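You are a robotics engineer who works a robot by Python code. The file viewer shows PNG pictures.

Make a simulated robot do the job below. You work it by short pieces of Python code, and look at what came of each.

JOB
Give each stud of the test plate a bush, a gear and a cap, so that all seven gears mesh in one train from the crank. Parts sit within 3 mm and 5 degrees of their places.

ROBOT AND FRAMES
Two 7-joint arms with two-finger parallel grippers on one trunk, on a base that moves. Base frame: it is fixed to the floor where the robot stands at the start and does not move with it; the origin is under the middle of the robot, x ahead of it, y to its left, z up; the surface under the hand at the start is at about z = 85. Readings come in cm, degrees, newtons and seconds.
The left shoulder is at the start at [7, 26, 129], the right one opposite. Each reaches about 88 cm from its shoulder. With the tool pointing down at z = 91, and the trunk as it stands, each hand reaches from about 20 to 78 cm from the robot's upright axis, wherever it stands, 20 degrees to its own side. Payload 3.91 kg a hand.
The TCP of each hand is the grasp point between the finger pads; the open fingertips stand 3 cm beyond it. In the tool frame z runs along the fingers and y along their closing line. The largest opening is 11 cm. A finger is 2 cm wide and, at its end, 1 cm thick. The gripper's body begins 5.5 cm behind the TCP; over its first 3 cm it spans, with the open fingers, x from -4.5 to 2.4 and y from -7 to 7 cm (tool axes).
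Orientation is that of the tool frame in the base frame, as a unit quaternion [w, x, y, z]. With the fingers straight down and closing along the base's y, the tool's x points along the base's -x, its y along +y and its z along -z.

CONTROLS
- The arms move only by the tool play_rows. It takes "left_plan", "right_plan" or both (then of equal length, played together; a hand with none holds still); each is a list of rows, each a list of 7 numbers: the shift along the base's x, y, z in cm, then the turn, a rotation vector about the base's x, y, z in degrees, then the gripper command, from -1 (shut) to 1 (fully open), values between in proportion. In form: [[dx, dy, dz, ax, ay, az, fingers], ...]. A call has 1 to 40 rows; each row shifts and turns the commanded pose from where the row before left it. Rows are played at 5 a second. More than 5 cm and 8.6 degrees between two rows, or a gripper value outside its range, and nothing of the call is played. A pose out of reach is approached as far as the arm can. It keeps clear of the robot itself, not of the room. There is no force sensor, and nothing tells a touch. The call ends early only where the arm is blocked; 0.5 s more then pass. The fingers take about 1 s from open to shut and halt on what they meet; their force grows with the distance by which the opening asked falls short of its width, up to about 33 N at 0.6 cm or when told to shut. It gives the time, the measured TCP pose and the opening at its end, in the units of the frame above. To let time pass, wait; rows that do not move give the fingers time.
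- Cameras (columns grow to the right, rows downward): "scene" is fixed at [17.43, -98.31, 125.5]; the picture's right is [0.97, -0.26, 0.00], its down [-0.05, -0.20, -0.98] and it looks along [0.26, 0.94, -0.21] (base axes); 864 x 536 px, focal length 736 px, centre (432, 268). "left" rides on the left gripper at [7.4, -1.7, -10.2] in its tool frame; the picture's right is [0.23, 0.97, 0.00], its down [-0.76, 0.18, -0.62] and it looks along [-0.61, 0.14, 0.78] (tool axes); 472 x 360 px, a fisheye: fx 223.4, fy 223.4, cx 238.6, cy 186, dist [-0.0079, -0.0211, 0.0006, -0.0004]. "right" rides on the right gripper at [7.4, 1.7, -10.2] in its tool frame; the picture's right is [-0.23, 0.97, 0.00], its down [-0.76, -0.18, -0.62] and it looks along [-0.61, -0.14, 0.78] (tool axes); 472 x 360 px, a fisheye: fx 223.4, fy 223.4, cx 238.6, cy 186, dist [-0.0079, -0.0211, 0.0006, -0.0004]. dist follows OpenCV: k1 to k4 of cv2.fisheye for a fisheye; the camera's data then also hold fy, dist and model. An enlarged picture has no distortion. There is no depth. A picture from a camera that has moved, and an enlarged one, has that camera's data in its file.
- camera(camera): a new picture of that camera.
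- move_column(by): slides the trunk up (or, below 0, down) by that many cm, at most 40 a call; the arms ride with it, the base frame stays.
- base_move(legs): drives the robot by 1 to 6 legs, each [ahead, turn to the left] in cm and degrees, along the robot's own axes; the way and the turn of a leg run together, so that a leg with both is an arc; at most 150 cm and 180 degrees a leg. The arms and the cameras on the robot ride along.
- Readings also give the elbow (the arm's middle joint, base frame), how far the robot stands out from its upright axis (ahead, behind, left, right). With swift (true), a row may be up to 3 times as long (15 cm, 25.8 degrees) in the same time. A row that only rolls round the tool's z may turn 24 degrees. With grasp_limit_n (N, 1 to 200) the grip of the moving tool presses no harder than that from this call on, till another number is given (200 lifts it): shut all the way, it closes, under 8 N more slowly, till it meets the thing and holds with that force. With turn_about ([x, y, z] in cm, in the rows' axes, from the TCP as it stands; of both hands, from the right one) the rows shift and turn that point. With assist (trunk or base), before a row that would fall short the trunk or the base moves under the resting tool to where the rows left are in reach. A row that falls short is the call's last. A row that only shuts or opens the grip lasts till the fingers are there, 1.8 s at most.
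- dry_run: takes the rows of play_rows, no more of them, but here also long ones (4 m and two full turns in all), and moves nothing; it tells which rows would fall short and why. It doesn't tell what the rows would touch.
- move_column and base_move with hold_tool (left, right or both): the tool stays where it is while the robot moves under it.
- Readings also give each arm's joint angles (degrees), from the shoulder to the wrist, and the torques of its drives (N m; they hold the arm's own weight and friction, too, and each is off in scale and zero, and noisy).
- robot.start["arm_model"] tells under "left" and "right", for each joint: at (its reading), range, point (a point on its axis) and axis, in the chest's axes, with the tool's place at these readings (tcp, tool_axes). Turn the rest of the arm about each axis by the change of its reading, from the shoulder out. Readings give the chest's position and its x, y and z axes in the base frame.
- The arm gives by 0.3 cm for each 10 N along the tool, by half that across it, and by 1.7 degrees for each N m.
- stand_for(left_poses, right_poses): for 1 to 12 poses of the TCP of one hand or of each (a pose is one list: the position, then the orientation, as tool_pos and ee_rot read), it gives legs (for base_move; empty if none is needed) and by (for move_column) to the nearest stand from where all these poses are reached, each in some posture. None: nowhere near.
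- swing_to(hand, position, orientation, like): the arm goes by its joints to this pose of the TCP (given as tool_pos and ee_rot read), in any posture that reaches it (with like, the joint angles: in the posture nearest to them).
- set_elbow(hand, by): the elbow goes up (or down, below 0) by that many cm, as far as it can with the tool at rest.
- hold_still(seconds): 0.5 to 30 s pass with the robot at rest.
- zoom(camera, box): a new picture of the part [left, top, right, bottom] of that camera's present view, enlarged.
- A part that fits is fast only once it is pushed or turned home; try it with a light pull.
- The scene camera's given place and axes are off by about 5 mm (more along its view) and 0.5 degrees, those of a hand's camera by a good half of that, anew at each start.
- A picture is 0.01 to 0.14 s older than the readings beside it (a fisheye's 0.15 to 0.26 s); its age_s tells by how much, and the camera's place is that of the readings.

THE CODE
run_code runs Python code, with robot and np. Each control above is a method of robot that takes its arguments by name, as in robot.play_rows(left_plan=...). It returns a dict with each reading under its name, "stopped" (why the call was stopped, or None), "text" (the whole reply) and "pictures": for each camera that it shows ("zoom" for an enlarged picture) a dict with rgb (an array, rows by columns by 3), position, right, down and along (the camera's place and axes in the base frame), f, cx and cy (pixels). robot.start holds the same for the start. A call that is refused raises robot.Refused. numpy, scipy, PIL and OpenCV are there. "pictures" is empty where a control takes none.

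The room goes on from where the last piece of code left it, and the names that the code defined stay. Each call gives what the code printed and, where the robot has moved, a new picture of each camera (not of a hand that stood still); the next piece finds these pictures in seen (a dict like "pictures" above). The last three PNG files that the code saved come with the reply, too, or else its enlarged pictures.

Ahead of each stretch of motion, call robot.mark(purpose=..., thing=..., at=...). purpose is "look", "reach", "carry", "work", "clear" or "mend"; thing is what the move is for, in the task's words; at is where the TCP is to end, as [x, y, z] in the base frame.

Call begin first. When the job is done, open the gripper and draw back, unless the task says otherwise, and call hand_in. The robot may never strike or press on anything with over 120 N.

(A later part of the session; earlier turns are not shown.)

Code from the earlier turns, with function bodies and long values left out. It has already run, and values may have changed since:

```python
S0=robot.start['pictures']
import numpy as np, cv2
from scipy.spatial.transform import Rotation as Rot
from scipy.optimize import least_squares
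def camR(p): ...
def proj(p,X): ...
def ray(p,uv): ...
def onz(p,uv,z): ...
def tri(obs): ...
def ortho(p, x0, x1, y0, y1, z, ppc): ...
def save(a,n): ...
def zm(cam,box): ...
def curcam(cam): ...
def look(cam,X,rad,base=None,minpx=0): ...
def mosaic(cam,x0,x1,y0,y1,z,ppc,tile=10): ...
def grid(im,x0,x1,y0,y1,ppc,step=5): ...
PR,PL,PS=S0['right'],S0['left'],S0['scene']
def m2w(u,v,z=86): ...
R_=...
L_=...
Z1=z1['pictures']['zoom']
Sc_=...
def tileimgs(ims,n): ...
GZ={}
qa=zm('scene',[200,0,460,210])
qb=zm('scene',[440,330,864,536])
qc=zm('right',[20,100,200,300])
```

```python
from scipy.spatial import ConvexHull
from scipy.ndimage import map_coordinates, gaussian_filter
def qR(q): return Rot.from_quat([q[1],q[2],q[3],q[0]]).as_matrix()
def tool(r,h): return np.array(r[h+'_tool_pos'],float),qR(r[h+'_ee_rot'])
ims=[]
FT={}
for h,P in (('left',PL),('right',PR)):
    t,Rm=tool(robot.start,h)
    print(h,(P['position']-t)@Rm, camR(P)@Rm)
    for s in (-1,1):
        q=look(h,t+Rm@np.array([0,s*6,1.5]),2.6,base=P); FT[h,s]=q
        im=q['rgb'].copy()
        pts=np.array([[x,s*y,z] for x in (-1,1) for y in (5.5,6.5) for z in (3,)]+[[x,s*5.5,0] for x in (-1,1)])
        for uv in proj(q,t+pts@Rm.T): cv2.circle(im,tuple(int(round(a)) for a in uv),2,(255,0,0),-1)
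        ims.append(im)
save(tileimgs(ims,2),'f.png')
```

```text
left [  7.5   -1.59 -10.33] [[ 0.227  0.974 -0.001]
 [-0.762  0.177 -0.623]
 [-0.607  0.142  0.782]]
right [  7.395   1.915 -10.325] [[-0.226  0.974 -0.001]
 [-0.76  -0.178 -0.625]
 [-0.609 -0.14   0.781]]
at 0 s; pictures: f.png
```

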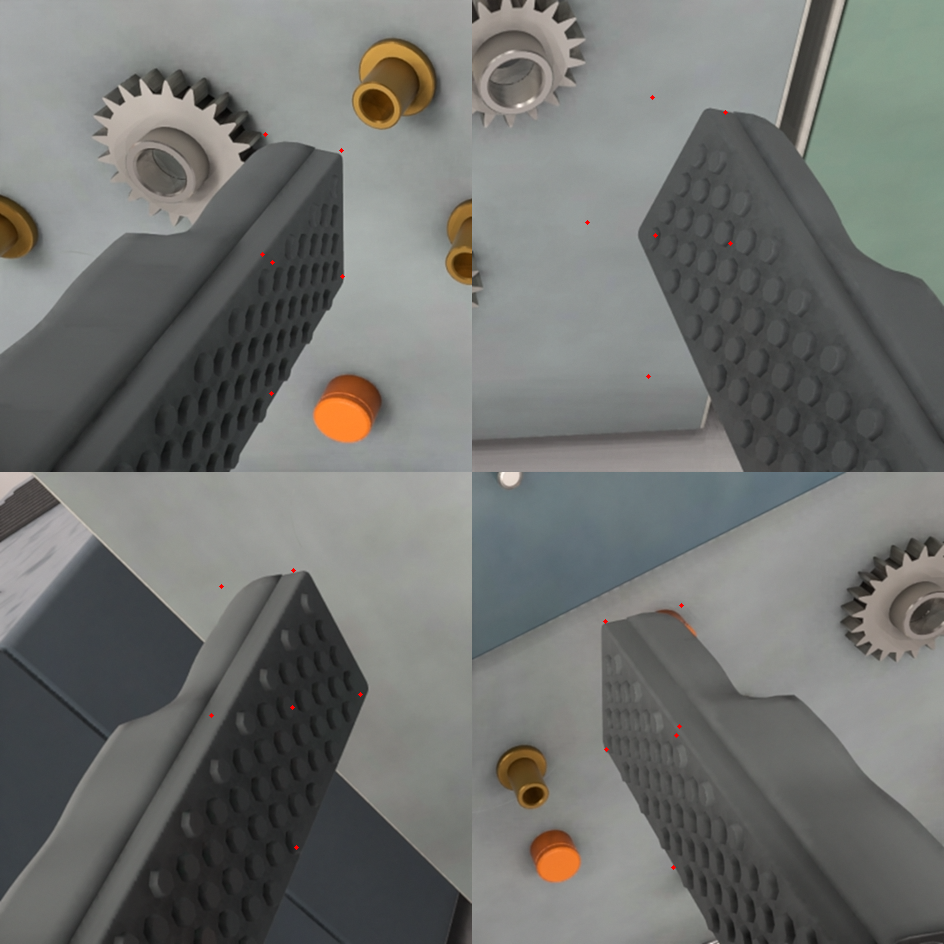

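```python
SH={'stud':dict(r=0.5,h=4.5,c=0.1),
    'bush':dict(r=0.8,h=3.0,rf=1.3,hf=0.45,c=0.06),
    'cap':dict(r=1.2,h=1.8,c=0.12),
    'hub':dict(r=1.17,h0=1.2,h=2.5,c=0.06)}
def pieces(kind,s=None):
    s=s or SH[kind]
    if kind=='stud': return [[(s['r'],0),(s['r'],s['h']-s['c']),(s['r']-s['c'],s['h'])]]
    if kind=='cap': return [[(s['r']-0.02,0),(s['r'],0.03),(s['r'],s['h']-s['c']),(s['r']-s['c'],s['h'])]]
    if kind=='hub': return [[(s['r'],s['h0']),(s['r'],s['h']-s['c']),(s['r']-s['c'],s['h'])]]
    if kind=='bush': return [[(s['r'],s['hf']),(s['r'],s['h']-s['c']),(s['r']-s['c'],s['h'])],
                             [(s['rf']-s['c'],0),(s['rf'],s['c']),(s['rf'],s['hf']-s['c']),(s['rf']-s['c'],s['hf'])]]
NA=72
def outline(p,kind,X,Rm=np.eye(3),s=None,step=4):
    # returns tags (piece,ca,tha,cb,thb,t), 2d points, normals
    pcs=pieces(kind,s); hulls=[]; out=[]
    th=np.arange(NA)*2*np.pi/NA
    for pc in pcs:
        L=np.array([[r*np.cos(a),r*np.sin(a),z] for r,z in pc for a in th])
        uv=proj(p,X+L@Rm.T); hv=ConvexHull(uv).vertices; hulls.append((uv,hv))
    for k,(uv,hv) in enumerate(hulls):
        cen=uv.mean(0); acc=0
        for a,b in zip(hv,np.roll(hv,-1)):
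            d=uv[b]-uv[a]; l=np.linalg.norm(d)
            if l<1e-6: continue
            n=np.array([d[1],-d[0]])/l
            if n@(uv[a]-cen)<0:n=-n
            while acc<l:
                t=acc/l; q=uv[a]+t*d; acc+=step
                if any(j!=k and cv2.pointPolygonTest(u2[h2].astype(np.float32),(float(q[0]),float(q[1])),True)>-3 for j,(u2,h2) in enumerate(hulls)): continue
                out.append((k,a//NA,th[a%NA],b//NA,th[b%NA],t,q[0],q[1],n[0],n[1]))
            acc-=l
    return np.array(out)
def tagpts(tags,kind,s=None):
    pcs=pieces(kind,s); A=np.zeros((len(pcs),4,2))
    for k,pc in enumerate(pcs): A[k,:len(pc)]=pc
    k=tags[:,0].astype(int); a=A[k,tags[:,1].astype(int)]; b=A[k,tags[:,3].astype(int)]; t=tags[:,5:6]
    Pa=np.stack([a[:,0]*np.cos(tags[:,2]),a[:,0]*np.sin(tags[:,2]),a[:,1]],1)
    Pb=np.stack([b[:,0]*np.cos(tags[:,4]),b[:,0]*np.sin(tags[:,4]),b[:,1]],1)
    return Pa*(1-t)+Pb*t
def feat(p,kind):
    key='_f'+('c' if kind in('bush','cap') else 'g')
    if key not in p:
        im=p['rgb'].astype(float)
        if kind in('bush','cap'):
            f=(im[...,0]-im[...,2])[...,None]
        else: f=im
        p[key]=np.stack([gaussian_filter(f[...,i],0.9) for i in range(f.shape[2])],-1)
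    return p[key]
def edges(p,kind,q,n,rng,thr=1.5):
    F=feat(p,kind); ts=np.arange(-rng-1,rng+1.01,0.5); H,W=F.shape[:2]
    tg=np.stack([-n[:,1],n[:,0]],1); prof=0
    for o in (-1.5,0,1.5):
        P=q[:,None,:]+ts[None,:,None]*n[:,None,:]+o*tg[:,None,:]
        prof=prof+np.stack([map_coordinates(F[...,i],[P[...,1],P[...,0]],order=1,mode='nearest') for i in range(F.shape[2])],-1)/3
    g=(prof[:,2:]-prof[:,:-2]); ts=ts[1:-1]
    g=-g[...,0] if kind in('bush','cap') else np.linalg.norm(g,axis=-1)/1.7
    w=np.exp(-0.5*(ts/(rng*0.9))**2)
    i=np.argmax(g*w,1); ar=np.arange(len(q)); ok=(i>0)&(i<len(ts)-1)&(g[ar,i]>thr)
    i=np.clip(i,1,len(ts)-2); a,b,c=g[ar,i-1],g[ar,i],g[ar,i+1]
    den=a-2*b+c; off=np.where(den<-1e-9,0.5*(a-c)/np.where(den<-1e-9,den,-1),0)
    t=ts[i]+0.5*np.clip(off,-1,1); e=q+t[:,None]*n
    ok&=(e[:,0]>3)&(e[:,0]<W-4)&(e[:,1]>3)&(e[:,1]<H-4)
    return e,ok,b
def ppcm(p,X):
    d=np.asarray(X)-p['position']; a=np.cross(d,p['down']); a/=np.linalg.norm(a)
    return np.linalg.norm(proj(p,X+0.1*a)-proj(p,X))/0.1
def fit1(p,kind,X,free='xy',rngs=(0.45,0.25,0.12,0.06,0.05),Rm=np.eye(3),mask=None,s=None):
    X=np.array(X,float); sc=ppcm(p,X)
    idx=['xyz'.index(c) for c in free]
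    for rg in rngs:
        o=outline(p,kind,X,Rm,s); L=tagpts(o,kind,s)
        e,ok,b=edges(p,kind,o[:,6:8],o[:,8:10],max(2.5,rg*sc))
        if mask is not None: ok&=mask(L,o)
        o,L,e=o[ok],L[ok]@Rm.T,e[ok]
        def f(v):
            Y=X.copy();Y[idx]+=v
            return ((proj(p,Y+L)-e)*o[:,8:10]).sum(1)
        r=least_squares(f,np.zeros(len(idx)),loss='cauchy',f_scale=max(0.7,rg*sc/5)); X[idx]+=r.x
    return dict(p=p,kind=kind,X=X,tags=o,e=e,res=r.fun,sc=sc,Rm=Rm)
def drawfit(F,size=236):
    p=F['p']; im=p['rgb'].copy()
    o=outline(p,F['kind'],F['X'],F['Rm'],step=6)
    lo=o[:,6:8].min(0);hi=o[:,6:8].max(0);c=(lo+hi)/2;h=(hi-lo).max()*0.62; k=size/(2*h)
    M=np.array([[k,0,-k*(c[0]-h)],[0,k,-k*(c[1]-h)]]); im=cv2.warpAffine(im,M,(size,size),flags=cv2.INTER_CUBIC)
    for q in o[:,6:8]:
        u=M@[q[0],q[1],1]; cv2.circle(im,(int(round(u[0]*8)),int(round(u[1]*8))),6,(0,255,0),-1,cv2.LINE_AA,3)
    return im
# first guesses from the mosaics (z=86 plane): base centres
objs={}
ob_r={'b1':(129,641),'b2':(429,503),'b3':(384,431),'b4':(285,219),'b6':(782,375),'c1':(279,533),'c2':(452,305),'c4':(764,298)}
ob_l={'b1':(100,646),'b2':(409,501),'b3':(363,427),'b4':(258,210),'b5':(618,371),'b6':(772,365),'c1':(253,532),'c2':(430,297),'c3':(671,452),'c4':(750,287)}
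ob_s={'b1':(315.5,290.5),'b2':(379,318),'b3':(401,312),'b4':(463,299),'b5':(445,337),'b6':(465,356),'b7':(495.5,335),'c1':(358.7,305),'c2':(452.5,315.5),'c3':(420.3,345.5),'c4':(494,350.5),'c5':(601.3,349.5),'c6':(636.8,361.5),'c7':(236.6,309)}
KIND=lambda k:{'b':'bush','c':'cap','S':'stud'}[k[0]]
FITS={}
for cam,P,ob in (('right',PR,ob_r),('left',PL,ob_l),('scene',PS,ob_s)):
    ims=[]
    for k,uv in ob.items():
        X=onz(P,uv if cam=='scene' else proj(P,m2w(*uv)),85.0)
        q=look(cam,X+[0,0,1.2],3,base=P)
        F=fit1(q,KIND(k),X); FITS[cam,k]=F; im=drawfit(F,200); cv2.putText(im,k,(3,14),0,0.5,(255,255,0),1); ims.append(im)
        print(cam,k,F['X'],round(np.median(abs(F['res'])),2),len(F['res']),round(F['sc']))
    save(tileimgs(ims,7),f'fit_{cam}.png')
```

```text
right b1 [34.319 61.891 85.   ] 0.53 37 19
right b2 [44.364 39.975 85.   ] 0.68 117 53
right b3 [49.636 43.236 85.   ] 0.78 112 50
right b4 [65.046 50.444 85.   ] 0.64 99 43
right b6 [53.792 14.259 85.   ] 0.71 78 34
right c1 [42.214 50.998 85.   ] 0.44 118 62
right c2 [58.919 38.378 85.   ] 0.33 83 41
right c4 [59.464 15.629 85.   ] 0.48 71 32
left b1 [33.981 63.178 85.   ] 0.82 128 58
left b2 [44.551 40.552 85.   ] 0.56 116 51
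left b3 [49.997 43.974 85.   ] 0.5 105 45
left b4 [66.035 51.575 85.   ] 0.5 88 35
left b5 [54.115 25.263 85.   ] 0.56 119 55
left b6 [54.45  14.008 85.   ] 1.47 141 66
left c1 [42.193 51.943 85.   ] 0.53 107 48
left c2 [59.546 39.007 85.   ] 0.55 90 41
left c3 [48.305 21.223 85.   ] 0.65 108 66
left c4 [60.254 15.512 85.   ] 0.68 87 57
scene b1 [34.865 71.022 85.   ] 0.4 31 69
scene b2 [44.509 42.207 85.   ] 0.33 180 79
scene b3 [49.88  45.571 85.   ] 0.54 184 77
scene b4 [65.602 52.969 85.   ] 0.46 175 72
scene b5 [53.76  26.917 85.   ] 0.36 200 87
scene b6 [54.059 15.669 85.   ] 0.41 199 89
scene b7 [63.16  25.628 85.   ] 0.55 207 86
scene c1 [42.337 53.737 85.   ] 0.35 113 74
scene c2 [59.341 40.582 85.   ] 0.36 120 78
scene c3 [48.073 22.995 85.   ] 0.25 137 89
scene c4 [59.828 17.157 85.   ] 0.24 140 89
scene c5 [78.036 12.559 85.   ] 0.33 148 91
scene c6 [80.684  5.362 85.   ] 0.37 147 92
scene c7 [16.886 57.428 85.   ] 0.34 116 78
at 0 s; pictures: fit_right.png, fit_left.png, fit_scene.png
```

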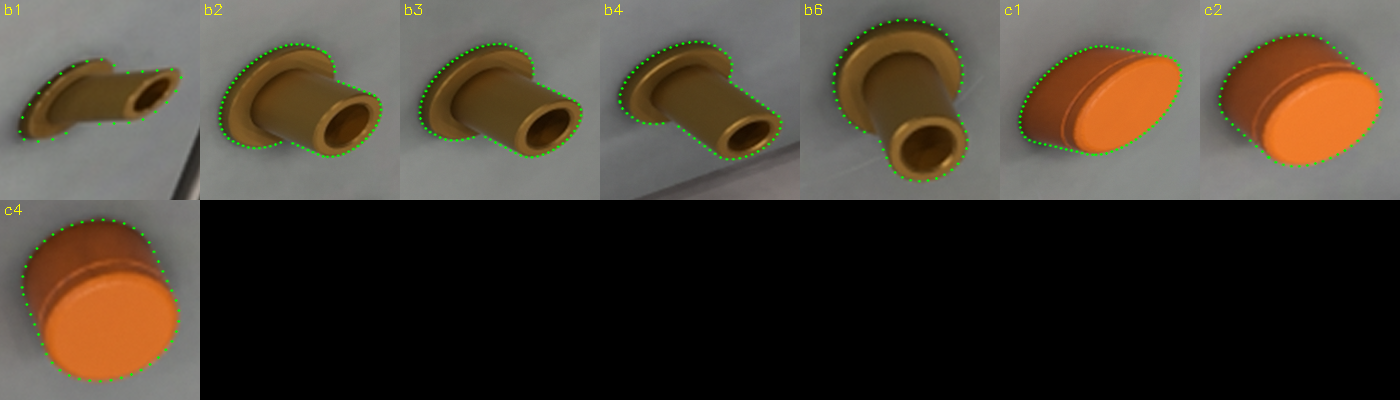

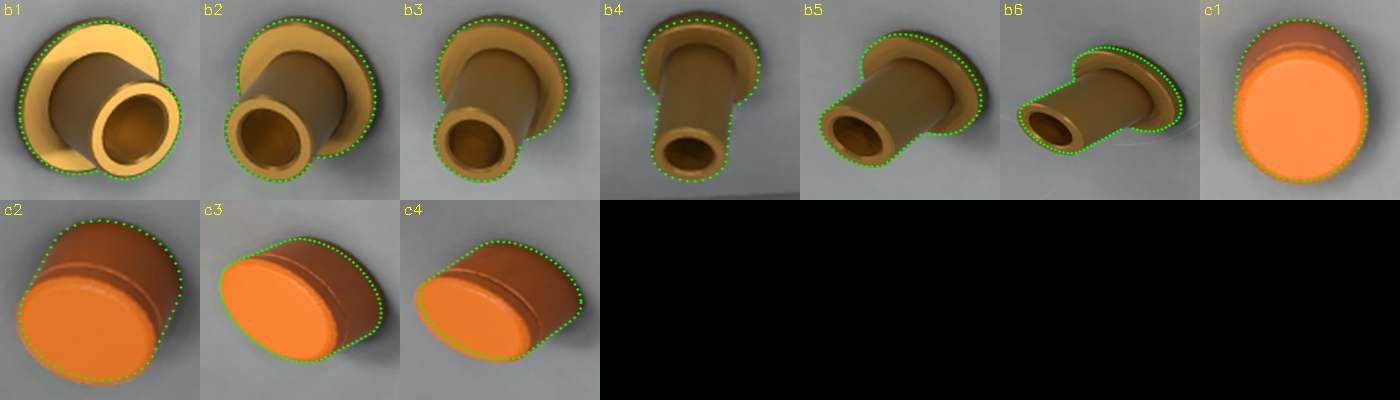

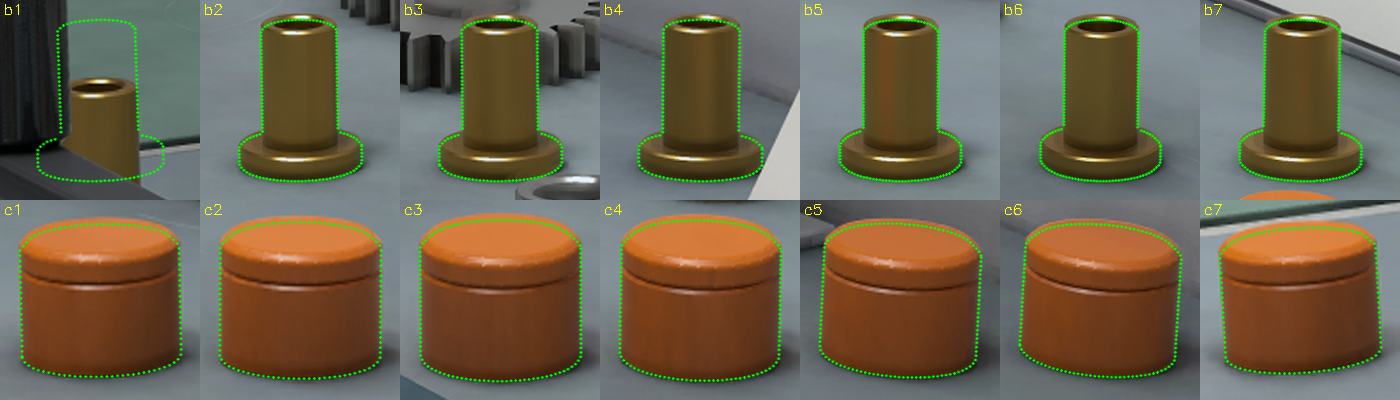

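```python
SH['bush']['h']=3.1; SH['cap']['h']=1.9
for cam,P in (('right',PR),('left',PL),('scene',PS)):
    for (c,k),F in list(FITS.items()):
        if c==cam and k[0] in 'bc':
            if (c,k)==('scene','b1'): del FITS[c,k]; continue
            FITS[c,k]=fit1(F['p'],F['kind'],F['X'],rngs=(0.2,0.1,0.06,0.05))
ims=[]
for cam,P in (('right',PR),('left',PL),('scene',PS)):
    for i in range(1,8):
        k=f'S{i}'
        uv=proj(P,m2w(*(R_ if cam=='right' else L_)[k])) if cam!='scene' else None
        X=onz(P,uv,91.3) if cam!='scene' else onz(Z1,Sc_[k],91.3)
        X=X-[0,0,4.5]
        q=look(cam,X+[0,0,2.2],3,base=P)
        F=fit1(q,'stud',X,rngs=(0.15,0.1,0.06,0.05)); FITS[cam,k]=F; im=drawfit(F,210); ims.append(im)
        print(cam,k,F['X'],round(np.median(abs(F['res'])),2),len(F['res']),round(F['sc']))
save(tileimgs(ims,7),'fs.png')
ims=[]
for h in ('right','left'):
    t,Rm=tool(robot.start,h)
    q=look('scene',t+Rm@np.array([0,0,1.5]),4.5,base=PS); FT['scene',h]=q; im=q['rgb'].copy()
    pts=np.array([[x,y,3] for x in (-1,1) for y in (5.5,-6.5)])
    for uv in proj(q,t+pts@Rm.T): cv2.circle(im,tuple(int(round(a)) for a in uv),2,(255,0,0),-1)
    print(proj(q,t+pts@Rm.T))
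    ims.append(im)
save(tileimgs(ims,2),'f.png')
```

```text
right S1 [34.979 29.648 86.8  ] 0.92 82 56
right S2 [32.523 25.119 86.8  ] 0.77 81 54
right S3 [35.776 20.706 86.8  ] 0.96 69 48
right S4 [33.709 15.985 86.8  ] 0.86 58 46
right S5 [36.845 13.499 86.8  ] 0.71 54 43
right S6 [35.524  8.209 86.8  ] 0.98 47 42
right S7 [39.832  5.399 86.8  ] 0.9 46 39
left S1 [34.963 30.489 86.8  ] 0.49 99 58
left S2 [32.501 25.677 86.8  ] 0.34 104 55
left S3 [35.929 21.118 86.8  ] 0.35 109 54
left S4 [33.841 16.225 86.8  ] 0.11 53 25
left S5 [37.114 13.707 86.8  ] 0.15 44 22
left S6 [35.839  8.11  86.8  ] 0.13 60 29
left S7 [40.293  5.2   86.8  ] 0.16 49 23
scene S1 [34.973 30.975 86.8  ] 0.47 224 88
scene S2 [32.508 26.642 86.8  ] 0.33 216 90
scene S3 [35.886 22.047 86.8  ] 0.33 215 89
scene S4 [33.779 17.134 86.8  ] 0.31 217 89
scene S5 [36.976 14.29  86.8  ] 0.43 170 89
scene S6 [35.721  9.005 86.8  ] 0.38 209 89
scene S7 [40.051  5.825 86.8  ] 0.59 234 88
[[449.658 339.155]
 [552.764 382.696]
 [337.97  340.679]
 [428.324 384.635]]
[[449.413 321.406]
 [551.487 399.571]
 [335.289 324.684]
 [428.69  403.387]]
at 0 s; pictures: fs.png, f.png
```

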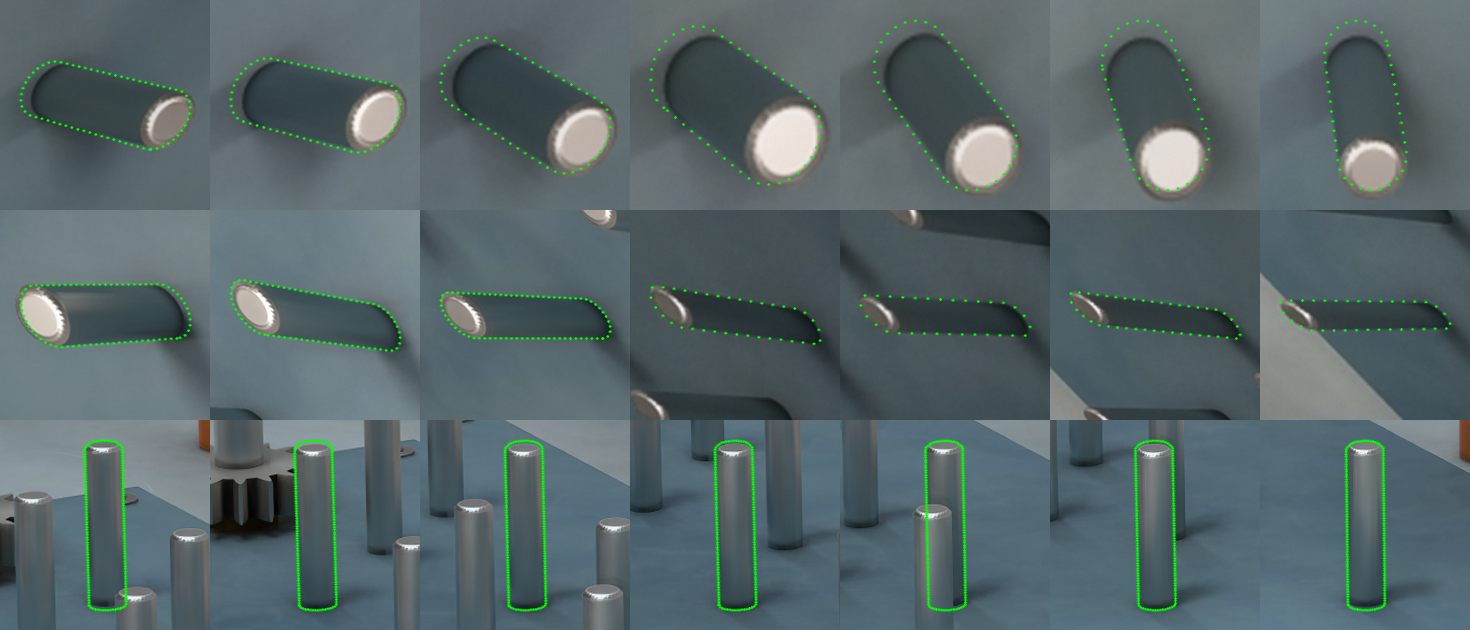

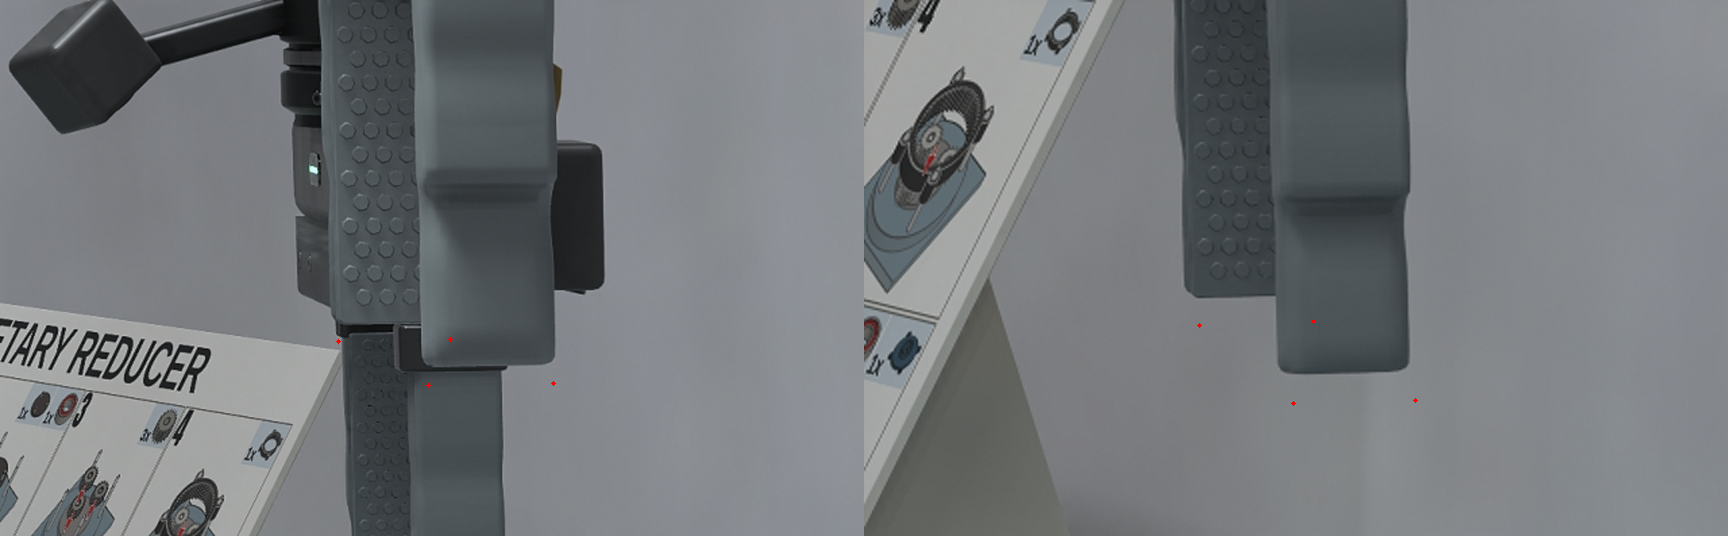

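```python
SH['stud']=dict(r=0.5,h=4.5,c=0.1,rd=0.38)
SH['hub']=dict(r=1.17,h0=1.2,h=2.5,c=0.06,ri=0.9)
def pieces(kind,s=None):
    s=s or SH[kind]
    if kind=='stud': return [[(s['r'],0),(s['r'],s['h']-s['c']),(s['r']-s['c'],s['h'])],[(s['rd'],s['h'])]]
    if kind=='cap': return [[(s['r']-0.02,0),(s['r'],0.03),(s['r'],s['h']-s['c']),(s['r']-s['c'],s['h'])]]
    if kind=='hub': return [[(s['r'],s['h0']),(s['r'],s['h']-s['c']),(s['r']-s['c'],s['h'])]]
    if kind=='bush': return [[(s['r'],s['hf']),(s['r'],s['h']-s['c']),(s['r']-s['c'],s['h'])],
                             [(s['rf']-s['c'],0),(s['rf'],s['c']),(s['rf'],s['hf']-s['c']),(s['rf']-s['c'],s['hf'])]]
def outline(p,kind,X,Rm=np.eye(3),s=None,step=4):
    pcs=pieces(kind,s); hulls=[]; out=[]
    th=np.arange(NA)*2*np.pi/NA
    for pc in pcs:
        L=np.array([[r*np.cos(a),r*np.sin(a),z] for r,z in pc for a in th])
        uv=proj(p,X+L@Rm.T); hv=ConvexHull(uv).vertices; hulls.append((uv,hv))
    for k,(uv,hv) in enumerate(hulls):
        cen=uv.mean(0); acc=0
        for a,b in zip(hv,np.roll(hv,-1)):
            d=uv[b]-uv[a]; l=np.linalg.norm(d)
            if l<1e-6: continue
            n=np.array([d[1],-d[0]])/l
            if n@(uv[a]-cen)<0:n=-n
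            while acc<l:
                t=acc/l; q=uv[a]+t*d; acc+=step
                if len(pcs[k])>1 and any(j!=k and len(pcs[j])>1 and cv2.pointPolygonTest(u2[h2].astype(np.float32),(float(q[0]),float(q[1])),True)>-3 for j,(u2,h2) in enumerate(hulls)): continue
                out.append((k,a//NA,th[a%NA],b//NA,th[b%NA],t,q[0],q[1],n[0],n[1]))
            acc-=l
    return np.array(out)
def profiles(p,kind,q,n,rng):
    F=feat(p,kind); ts=np.arange(-np.ceil(rng)-1,np.ceil(rng)+1.01,0.5)
    tg=np.stack([-n[:,1],n[:,0]],1); prof=0
    for o in (-1.5,0,1.5):
        P=q[:,None,:]+ts[None,:,None]*n[:,None,:]+o*tg[:,None,:]
        prof=prof+np.stack([map_coordinates(F[...,i],[P[...,1],P[...,0]],order=1,mode='nearest') for i in range(F.shape[2])],-1)/3
    g=(prof[:,2:]-prof[:,:-2]); ts=ts[1:-1]
    g=-g[...,0] if kind in('bush','cap') else np.linalg.norm(g,axis=-1)/1.7
    return ts,g
def coarse(p,kind,X,idx,rg,Rm=np.eye(3),mask=None,s=None):
    sc=ppcm(p,X); o=outline(p,kind,X,Rm,s); L=tagpts(o,kind,s)
    if mask is not None: o=o[mask(L,o)]
    R_=rg*sc; ts,g=profiles(p,kind,o[:,6:8],o[:,8:10],R_*1.45); g=np.sqrt(np.clip(g,0,25))
    a=np.arange(-R_,R_+.1,max(0.7,R_/30)); D=np.stack(np.meshgrid(a,a),-1).reshape(-1,2)
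    T=D@o[:,8:10].T; I=np.clip(np.round((T-ts[0])/0.5).astype(int),0,len(ts)-1)
    sco=g[np.arange(len(o))[None,:],I].sum(1); d=D[np.argmax(sco)]
    c=X+Rm@np.array([0,0,np.mean(L[:,2])]); u0=proj(p,c)
    J=np.stack([(proj(p,c+0.01*np.eye(3)[i])-u0)/0.01 for i in idx],1)
    Y=X.copy(); Y[idx]+=np.linalg.pinv(J)@d
    return Y
def fit1(p,kind,X,free='xy',rg0=0.4,rngs=(0.1,0.06,0.05),Rm=np.eye(3),mask=None,s=None):
    X=np.array(X,float); sc=ppcm(p,X)
    idx=['xyz'.index(c) for c in free]
    if rg0: X=coarse(p,kind,X,idx,rg0,Rm,mask,s)
    for rg in rngs:
        o=outline(p,kind,X,Rm,s); L=tagpts(o,kind,s)
        e,ok,b=edges(p,kind,o[:,6:8],o[:,8:10],max(2.0,rg*sc))
        if mask is not None: ok&=mask(L,o)
        o,L,e=o[ok],L[ok]@Rm.T,e[ok]
        def f(v):
            Y=X.copy();Y[idx]+=v
            return ((proj(p,Y+L)-e)*o[:,8:10]).sum(1)
        r=least_squares(f,np.zeros(len(idx)),loss='cauchy',f_scale=max(0.7,rg*sc/5)); X[idx]+=r.x
    return dict(p=p,kind=kind,X=X,tags=o,e=e,res=r.fun,sc=sc,Rm=Rm)
ims=[]
for cam in ('right','left','scene'):
    for i in range(1,8):
        k=f'S{i}'; F=FITS[cam,k]
        F=fit1(F['p'],'stud',F['X'],rg0=0.35,rngs=(0.05,0.05,0.04)); FITS[cam,k]=F; ims.append(drawfit(F,210))
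        print(cam,k,F['X'],round(np.median(abs(F['res'])),2),len(F['res']),round(F['sc']))
save(tileimgs(ims,7),'fs.png')
```

```text
right S1 [35.001 29.7   86.8  ] 0.79 118 56
right S2 [32.553 25.195 86.8  ] 0.6 112 54
right S3 [35.826 20.775 86.8  ] 0.74 101 48
right S4 [33.773 16.062 86.8  ] 0.75 89 46
right S5 [36.93  13.555 86.8  ] 0.72 84 43
right S6 [35.629  8.215 86.8  ] 0.51 78 42
right S7 [39.926  5.388 86.8  ] 0.77 76 39
left S1 [34.975 30.439 86.8  ] 0.67 134 58
left S2 [32.488 25.785 86.8  ] 0.48 134 55
left S3 [35.931 21.109 86.8  ] 0.36 138 54
left S4 [33.822 16.36  86.8  ] 0.19 65 25
left S5 [37.114 13.693 86.8  ] 0.2 55 22
left S6 [35.842  8.094 86.8  ] 0.19 75 29
left S7 [40.298  5.185 86.8  ] 0.26 60 23
scene S1 [34.975 30.987 86.8  ] 0.44 261 88
scene S2 [32.468 26.316 86.8  ] 0.46 269 89
scene S3 [35.844 21.777 86.8  ] 0.44 272 89
scene S4 [33.744 16.885 86.8  ] 0.4 272 89
scene S5 [36.976 14.291 86.8  ] 0.43 207 89
scene S6 [35.68  8.76 86.8 ] 0.45 263 89
scene S7 [40.051  5.825 86.8  ] 0.57 274 88
at 0 s; pictures: fs.png
```

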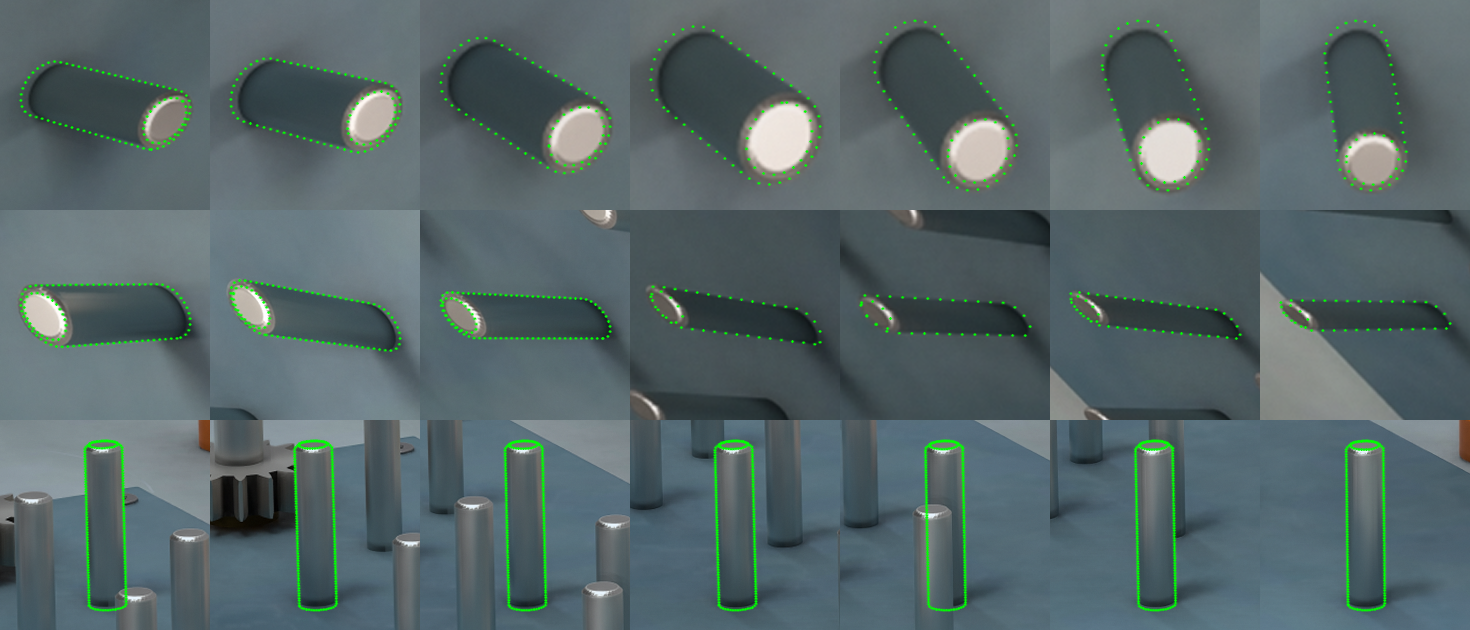

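```python
import copy
NOM={'left':dict(position=np.array([7.4,-1.7,-10.2]),right=np.array([0.227,0.974,0]),down=np.array([-0.7612,0.1774,-0.6238]),along=np.array([-0.6076,0.1416,0.7816])),
     'right':dict(position=np.array([7.4,1.7,-10.2]),right=np.array([-0.227,0.974,0]),down=np.array([-0.7612,-0.1774,-0.6238]),along=np.array([-0.6076,-0.1416,0.7816]))}
CAL={c:np.zeros(6) for c in ('left','right','scene')}
def fixp(p,c,d=None):
    p=p.get('raw',p)
    M=camR(p); M2=Rot.from_rotvec(np.radians(c[3:])).as_matrix()@M
    q={k:v for k,v in p.items()}; pos=p['position']+c[:3]@M
    if d is not None:
        pos=pos+d[:3]; M2=M2@Rot.from_rotvec(np.radians(d[3:])).as_matrix().T
    q.update(position=pos,right=M2[0],down=M2[1],along=M2[2],raw=p); return q
def intool(p,h):
    q={k:v for k,v in p.get('raw',p).items()}; q.update(NOM[h]); return q
FC=[('left',FT['left',-1],(1,-1),(342,152)),('left',FT['left',-1],(-1,-1),(343.5,281)),('left',FT['left',1],(1,1),(235,107)),('left',FT['left',1],(-1,1),(166,235)),
    ('right',FT['right',-1],(1,-1),(307,98)),('right',FT['right',-1],(-1,-1),(369,217)),('right',FT['right',1],(1,1),(130,151)),('right',FT['right',1],(-1,1),(130,274))]
SHP=[('stud','r'),('stud','h'),('stud','rd'),('bush','r'),('bush','h'),('bush','rf'),('bush','hf'),('cap','r'),('cap','h')]
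names=sorted({k for c,k in FITS})
POS={k:np.mean([F['X'] for (c,kk),F in FITS.items() if kk==k],0) for k in names}
ZT,ZP=85.0,86.8
def ba():
    global ZT,ZP
    v0=np.concatenate([CAL['left'],CAL['right'],CAL['scene'],[ZT,ZP],[SH[a][b] for a,b in SHP],[1.0,3.0,5.5]]+[POS[k][:2] for k in names])
    def unpack(v):
        cal={'left':v[:6],'right':v[6:12],'scene':v[12:18]}; sh=copy.deepcopy(SH)
        for (a,b),x in zip(SHP,v[20:29]): sh[a][b]=x
        pos={k:np.array([v[32+2*i],v[33+2*i],v[19] if k[0]=='S' else v[18]]) for i,k in enumerate(names)}
        return cal,sh,pos,v[29:32]
    def f(v,verb=False):
        cal,sh,pos,fg=unpack(v); R_=[]
        for (c,k),F in FITS.items():
            p=fixp(F['p'],cal[c]); r=((proj(p,pos[k]+tagpts(F['tags'],F['kind'],sh[F['kind']]))-F['e'])*F['tags'][:,8:10]).sum(1)/F['sc']/0.02
            r=np.sign(r)*np.sqrt(np.log1p(r*r))*np.sqrt(8/len(r)); R_.append(r)
        for h,q,(sx,sy),uv in FC:
            p=fixp(intool(q,h),cal[h]); r=(proj(p,np.array([sx*fg[0],sy*fg[2],fg[1]]))-uv)/3; R_.append(r)
            if verb: print(h,r*3)
        R_.append((fg-[1,3,5.5])/[0.05,0.05,0.05])
        for h in('left','right'): R_.append(cal[h]/[.3,.3,.8,.3,.3,.3])
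        R_.append(cal['scene']/[.5,.5,1.5,.5,.5,.5])
        # scene sees fingertips (outer -y finger, middle of its end)
        for h,uv in (('right',(488,364.5)),('left',(479,372.5))):
            p=fixp(FT['scene',h],cal['scene']); t=S0[h]['position']-Rtool0@NOM[h]['position']
            X=t+Rtool0@np.array([0,-6.2,fg[1]]); r=(proj(p,X)-uv)/ppcm(p,X)/0.1; R_.append(r)
            if verb: print('scene',h,r*.1)
        # studs at exact gear distances, with one common extra gap
        d=np.array([np.linalg.norm(pos[f'S{i}']-pos[f'S{i+1}']) for i in range(1,7)])-0.125*np.array([42,45,42,33,45,42])
        R_.append((d-d.mean())/0.02)
        if verb: print('gaps',d)
        return np.concatenate(R_)
    r=least_squares(f,v0); f(r.x,True)
    cal,sh,pos,fg=unpack(r.x); CAL.update(cal); SH.update(sh); POS.update(pos); ZT,ZP=r.x[18:20]
    sd=np.sqrt(np.diag(np.linalg.inv(r.jac.T@r.jac)))
    print('cost',r.cost,'cal',CAL,'\nsd',sd[:20],'\nZ',ZT,ZP,'fg',fg,{k:{a:round(b,3) for a,b in s.items()} for k,s in SH.items()})
Rtool0=np.diag([-1.,1,-1])
for it in range(3):
    ba()
    for (c,k),F in list(FITS.items()):
        FITS[c,k]=fit1(fixp(F['p'],CAL[c]),F['kind'],POS[k],rg0=0,rngs=(0.08,0.05,0.04))
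for k in names: print(k,POS[k],[ (c,FITS[c,k]['X'][:2]-POS[k][:2]) for c in ('left','right','scene') if (c,k) in FITS])
```

```text
left [1.08  0.892]
left [0.647 1.631]
left [-0.496 -1.639]
left [-1.529 -1.328]
right [-1.045 -1.195]
right [-0.274 -1.114]
right [-0.064  0.68 ]
right [ 1.28  -0.593]
scene right [ 0.114 -0.126]
scene left [ 0.043 -0.082]
gaps [-0.011 -0.008 -0.012 -0.014 -0.018 -0.017]
cost 67.73098872626066 cal {'left': array([-0.223, -0.098,  0.543, -0.366,  0.041, -0.356]), 'right': array([ 0.141,  0.214, -0.545, -0.167, -0.144,  0.034]), 'scene': array([-0.239, -0.012,  0.091,  0.132, -0.093,  0.158])} 
sd [0.024 0.04  0.074 0.049 0.052 0.036 0.027 0.04  0.078 0.041 0.054 0.036 0.111 0.084 0.148 0.019 0.046 0.029 0.087 0.087] 
Z 85.11974259965214 86.61618864736295 fg [0.982 3.002 5.562] {'stud': {'r': np.float64(0.494), 'h': np.float64(4.471), 'c': 0.1, 'rd': np.float64(0.378)}, 'bush': {'r': np.float64(0.784), 'h': np.float64(3.093), 'rf': np.float64(1.283), 'hf': np.float64(0.494), 'c': 0.06}, 'cap': {'r': np.float64(1.186), 'h': np.float64(1.882), 'c': 0.12}, 'hub': {'r': 1.17, 'h0': 1.2, 'h': 2.5, 'c': 0.06, 'ri': 0.9}}
left [1.105 0.565]
left [0.562 1.39 ]
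left [-0.341 -1.502]
left [-1.457 -1.193]
right [-0.829 -1.258]
right [-0.116 -1.288]
right [-0.297  0.976]
right [ 1.056 -0.39 ]
scene right [ 0.105 -0.129]
scene left [ 0.054 -0.09 ]
gaps [-0.01  -0.009 -0.006 -0.006 -0.01  -0.011]
cost 64.6245937238844 cal {'left': array([-0.234, -0.09 ,  0.524, -0.385,  0.004, -0.339]), 'right': array([ 0.152,  0.212, -0.581, -0.144, -0.114,  0.058]), 'scene': array([-0.172,  0.01 , -0.026,  0.13 , -0.069,  0.171])} 
sd [0.024 0.04  0.074 0.05  0.052 0.037 0.027 0.04  0.078 0.043 0.055 0.036 0.113 0.084 0.15  0.019 0.047 0.03  0.087 0.089] 
Z 85.09309979861777 86.69924081797276 fg [0.983 3.002 5.571] {'stud': {'r': np.float64(0.493), 'h': np.float64(4.357), 'c': 0.1, 'rd': np.float64(0.381)}, 'bush': {'r': np.float64(0.785), 'h': np.float64(3.099), 'rf': np.float64(1.284), 'hf': np.float64(0.501), 'c': 0.06}, 'cap': {'r': np.float64(1.186), 'h': np.float64(1.884), 'c': 0.12}, 'hub': {'r': 1.17, 'h0': 1.2, 'h': 2.5, 'c': 0.06, 'ri': 0.9}}
left [1.056 0.567]
left [0.542 1.391]
left [-0.316 -1.492]
left [-1.437 -1.161]
right [-0.822 -1.219]
right [-0.108 -1.235]
right [-0.275  0.992]
right [ 1.063 -0.376]
scene right [ 0.098 -0.126]
scene left [ 0.05  -0.083]
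gaps [-0.01  -0.01  -0.007 -0.008 -0.011 -0.012]
cost 63.49076712500075 cal {'left': array([-0.228, -0.092,  0.532, -0.381,  0.021, -0.335]), 'right': array([ 0.147,  0.21 , -0.573, -0.143, -0.127,  0.053]), 'scene': array([-0.166, -0.002,  0.036,  0.13 , -0.065,  0.165])} 
sd [0.024 0.04  0.074 0.05  0.053 0.036 0.027 0.04  0.078 0.043 0.054 0.036 0.113 0.084 0.148 0.019 0.047 0.029 0.087 0.086] 
Z 85.10987901150538 86.70502619407281 fg [0.983 3.002 5.568] {'stud': {'r': np.float64(0.493), 'h': np.float64(4.366), 'c': 0.1, 'rd': np.float64(0.382)}, 'bush': {'r': np.float64(0.784), 'h': np.float64(3.097), 'rf': np.float64(1.284), 'hf': np.float64(0.501), 'c': 0.06}, 'cap': {'r': np.float64(1.185), 'h': np.float64(1.883), 'c': 0.12}, 'hub': {'r': 1.17, 'h0': 1.2, 'h': 2.5, 'c': 0.06, 'ri': 0.9}}
S1 [34.913 30.477 86.705] [('left', array([-0.004,  0.013])), ('right', array([-0.001, -0.008])), ('scene', array([0.   , 0.005]))]
S2 [32.423 25.866 86.705] [('left', array([0.001, 0.018])), ('right', array([ 0.   , -0.005])), ('scene', array([-0.005, -0.017]))]
S3 [35.782 21.367 86.705] [('left', array([-0.001,  0.013])), ('right', array([-0.009, -0.008])), ('scene', array([0.009, 0.044]))]
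S4 [33.699 16.555 86.705] [('left', array([-0.003,  0.029])), ('right', array([-0.001, -0.005])), ('scene', array([0.002, 0.024]))]
S5 [36.926 13.997 86.705] [('left', array([-0.004,  0.009])), ('right', array([-0.011, -0.006])), ('scene', array([0.009, 0.04 ]))]
S6 [35.633  8.534 86.705] [('left', array([ 0.006, -0.048])), ('right', array([-0.021, -0.   ])), ('scene', array([0.009, 0.025]))]
S7 [40.011  5.656 86.705] [('left', array([ 0.008, -0.034])), ('right', array([-0.028,  0.004])), ('scene', array([0.007, 0.025]))]
b1 [33.996 62.735 85.11 ] [('left', array([-0.002, -0.001])), ('right', array([0.034, 0.052]))]
b2 [44.219 40.592 85.11 ] [('left', array([-0.   , -0.003])), ('right', array([0.006, 0.013])), ('scene', array([-0.009, -0.047]))]
b3 [49.534 43.908 85.11 ] [('left', array([0.003, 0.   ])), ('right', array([0.   , 0.001])), ('scene', array([-0.009, -0.034]))]
b4 [65.083 51.233 85.11 ] [('left', array([-0.001,  0.007])), ('right', array([-0.026, -0.034])), ('scene', array([0.003, 0.   ]))]
b5 [53.421 25.683 85.11 ] [('left', array([-0.003,  0.005])), ('scene', array([-0.015, -0.051]))]
b6 [53.748 14.65  85.11 ] [('left', array([-0.011,  0.009])), ('right', array([0.009, 0.004])), ('scene', array([-0.018, -0.054]))]
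b7 [62.742 24.425 85.11 ] [('scene', array([-0.,  0.]))]
c1 [42.034 51.743 85.11 ] [('left', array([-0.002, -0.003])), ('right', array([0.001, 0.008])), ('scene', array([0.007, 0.029]))]
c2 [58.896 38.999 85.11 ] [('left', array([ 0.005, -0.006])), ('right', array([-0.002,  0.003])), ('scene', array([0.013, 0.046]))]
c3 [47.774 21.728 85.11 ] [('left', array([ 0.005, -0.004])), ('scene', array([-0.002,  0.001]))]
c4 [59.45  16.048 85.11 ] [('left', array([-0.001, -0.002])), ('right', array([ 0.014, -0.002])), ('scene', array([-0.003,  0.011]))]
c5 [77.57 11.64 85.11] [('scene', array([-0.001, -0.001]))]
c6 [80.239  4.569 85.11 ] [('scene', array([-0.002, -0.001]))]
c7 [16.915 55.181 85.11 ] [('scene', array([-0.,  0.]))]
at 0 s; pictures: none, as the robot has not moved
```

```python
import time
SH['stud'].update(r=0.495,h=4.38,rd=0.382)
TOOTH=dict(tip=0.24,tw=0.04,root=-0.30,rw=0.22)   # radial offsets from the pitch circle, half widths
def gearpts(N,tooth=None,m=3):
    t=tooth or TOOTH; rp=0.125*N; P=[];Nn=[]
    for k in range(N):
        a=2*np.pi*k/N; c,s=np.cos(a),np.sin(a); M=np.array([[c,-s],[s,c]])
        for sg in (-1,1):
            A=np.array([rp+t['root'],sg*t['rw']]);B=np.array([rp+t['tip'],sg*t['tw']]); d=(B-A)/np.linalg.norm(B-A)
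            for u in np.linspace(0.25,0.85,m): P.append(M@(A+u*(B-A))); Nn.append(M@d)
    return np.array(P),np.array(Nn)
GH=dict(t=1.2,h=2.5,r=1.18,ri=0.9)
def gearmodel(p,N,X,ph,Rm=np.eye(3),hub=True,mask=None,tooth=None,shaft=None):
    P,T=gearpts(N,tooth); c,s=np.cos(ph),np.sin(ph); M=np.array([[c,-s],[s,c]])
    L=np.c_[P@M.T,np.full(len(P),GH['t'])]; T=np.c_[T@M.T,np.zeros(len(P))]
    W=X+L@Rm.T; uv=proj(p,W); d=proj(p,W+0.01*T@Rm.T)-uv; d/=np.linalg.norm(d,axis=1,keepdims=True); n=np.stack([d[:,1],-d[:,0]],1)
    th=np.arange(36)*np.pi/18; r,h=(GH['r']+0.05,GH['h']) if shaft is None else shaft
    C=np.array([[r*np.cos(a),r*np.sin(a),z] for z in (GH['t'],h) for a in th]); cu=proj(p,X+C@Rm.T); cu=cu[ConvexHull(cu).vertices].astype(np.float32)
    ok=np.array([cv2.pointPolygonTest(cu,(float(a),float(b)),True)<-2 for a,b in uv])
    if mask is not None: ok&=mask(W,uv)
    return L,uv,n,ok
def fitgear(p,N,X,ph=None,free='xy',rg0=0.5,Rm=np.eye(3),mask=None,shaft=None,rngs=(0.08,0.05,0.04)):
    X=np.array(X,float); idx=['xyz'.index(c) for c in free]; sc=ppcm(p,X); pitch=2*np.pi/N
    if rg0 or ph is None:
        best=(-1,)
        for f in (np.arange(12)*pitch/12 if ph is None else [ph]):
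            L,uv,n,ok=gearmodel(p,N,X,f,Rm,mask=mask,shaft=shaft); uv,n=uv[ok],n[ok]
            R_=max(rg0,0.02)*sc; ts,g=profiles(p,'g',uv,n,R_*1.45); g=np.sqrt(np.clip(g,0,25))
            a=np.arange(-R_,R_+.1,max(0.7,R_/20)); D=np.stack(np.meshgrid(a,a),-1).reshape(-1,2)
            I=np.clip(np.round((D@n.T-ts[0])/0.5).astype(int),0,len(ts)-1); sco=g[np.arange(len(uv))[None,:],I].mean(1)
            if sco.max()>best[0]: best=(sco.max(),f,D[np.argmax(sco)])
        ph=best[1]; c=X+Rm@np.array([0,0,GH['t']]); u0=proj(p,c)
        if idx:
            J=np.stack([(proj(p,c+0.01*np.eye(3)[i])-u0)/0.01 for i in idx],1); X[idx]+=np.linalg.pinv(J)@best[2]
    for rg in rngs:
        L,uv,n,ok=gearmodel(p,N,X,ph,Rm,mask=mask,shaft=shaft)
        e,ok2,b=edges(p,'g',uv,n,max(2,rg*sc)); ok&=ok2; L,e,n=L[ok],e[ok],n[ok]
        def f(v):
            Y=X.copy();Y[idx]+=v[1:]
            return ((proj(p,Y+L@Rot.from_rotvec([0,0,v[0]]).as_matrix().T@Rm.T)-e)*n).sum(1)
        r=least_squares(f,np.zeros(1+len(idx)),loss='cauchy',f_scale=0.7); X[idx]+=r.x[1:]; ph+=r.x[0]
    return dict(p=p,N=N,X=X,ph=ph%pitch,res=r.fun,sc=sc,Rm=Rm,e=e,n=n,L=L,shaft=shaft,mask=mask)
def drawgear(F,size=380):
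    p=F['p']; L,uv,n,ok=gearmodel(p,F['N'],F['X'],F['ph'],F['Rm'],mask=F['mask'],shaft=F['shaft'])
    lo=uv.min(0);hi=uv.max(0);c=(lo+hi)/2;h=max((hi-lo).max()*0.65,F['sc']*2.8); k=size/(2*h)
    M=np.array([[k,0,-k*(c[0]-h)],[0,k,-k*(c[1]-h)]]); im=cv2.warpAffine(p['rgb'],M,(size,size),flags=cv2.INTER_CUBIC)
    th=np.arange(36)*np.pi/18
    C=np.array([[r*np.cos(a),r*np.sin(a),GH['h']] for r in (GH['r'],GH['ri']) for a in th])
    for pts,col in ((uv[ok],(0,255,0)),(proj(p,F['X']+C@F['Rm'].T) if F['shaft'] is None else [],(255,0,0))):
        for q in pts:
            u=M@[q[0],q[1],1]; cv2.circle(im,(int(round(u[0]*8)),int(round(u[1]*8))),5,col,-1,cv2.LINE_AA,3)
    return im
NT=dict(A=27,B=18,C=15,D=24,E=21,F=30,G=12,K=15)
g0={'A':(27.0,53.8),'B':(46.9,62.7),'C':(57,63.2),'D':(51,52.9),'E':(48.3,33),'F':(66.3,5.5),'G':(56.6,0.7),'K':(31.9,34.8)}
GF={}
for cam in ('left','right'):
    ims=[]
    for k in NT:
        X=np.array([*g0[k],ZT if k!='K' else ZP+0.5])
        F=fitgear(fixp(GZ[cam,k],CAL[cam]),NT[k],X,rg0=0.6,shaft=(0.7,6) if k=='K' else None); GF[cam,k]=F; ims.append(drawgear(F))
        print(cam,k,F['X'],np.degrees(F['ph']).round(1),np.median(abs(F['res'])).round(2),len(F['res']))
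    save(tileimgs(ims,4),f'g_{cam}.png')
```

```text
left A [27.051 53.808 85.11 ] 12.8 0.11 162
left B [46.963 62.633 85.11 ] 3.0 0.57 105
left C [56.714 63.173 85.11 ] 14.2 0.43 66
left D [50.814 52.804 85.11 ] 9.7 0.38 144
left E [48.56  33.083 85.11 ] 9.7 0.41 94
left F [66.536  5.38  85.11 ] 10.8 0.23 179
left G [57.216  0.463 85.11 ] 7.5 0.36 40
left K [31.505 35.53  87.205] 17.0 1.18 45
right A [27.046 53.786 85.11 ] 12.6 0.21 162
right B [46.953 62.584 85.11 ] 2.9 0.2 87
right C [56.685 63.12  85.11 ] 14.2 0.33 67
right D [50.8   52.776 85.11 ] 9.6 0.18 139
right E [48.561 33.082 85.11 ] 9.5 0.37 124
right F [66.582  5.311 85.11 ] 10.8 0.13 171
right G [57.262  0.405 85.11 ] 7.6 0.32 46
right K [31.34  34.363 87.205] 0.1 0.45 69
at 0 s; pictures: g_left.png, g_right.png
```

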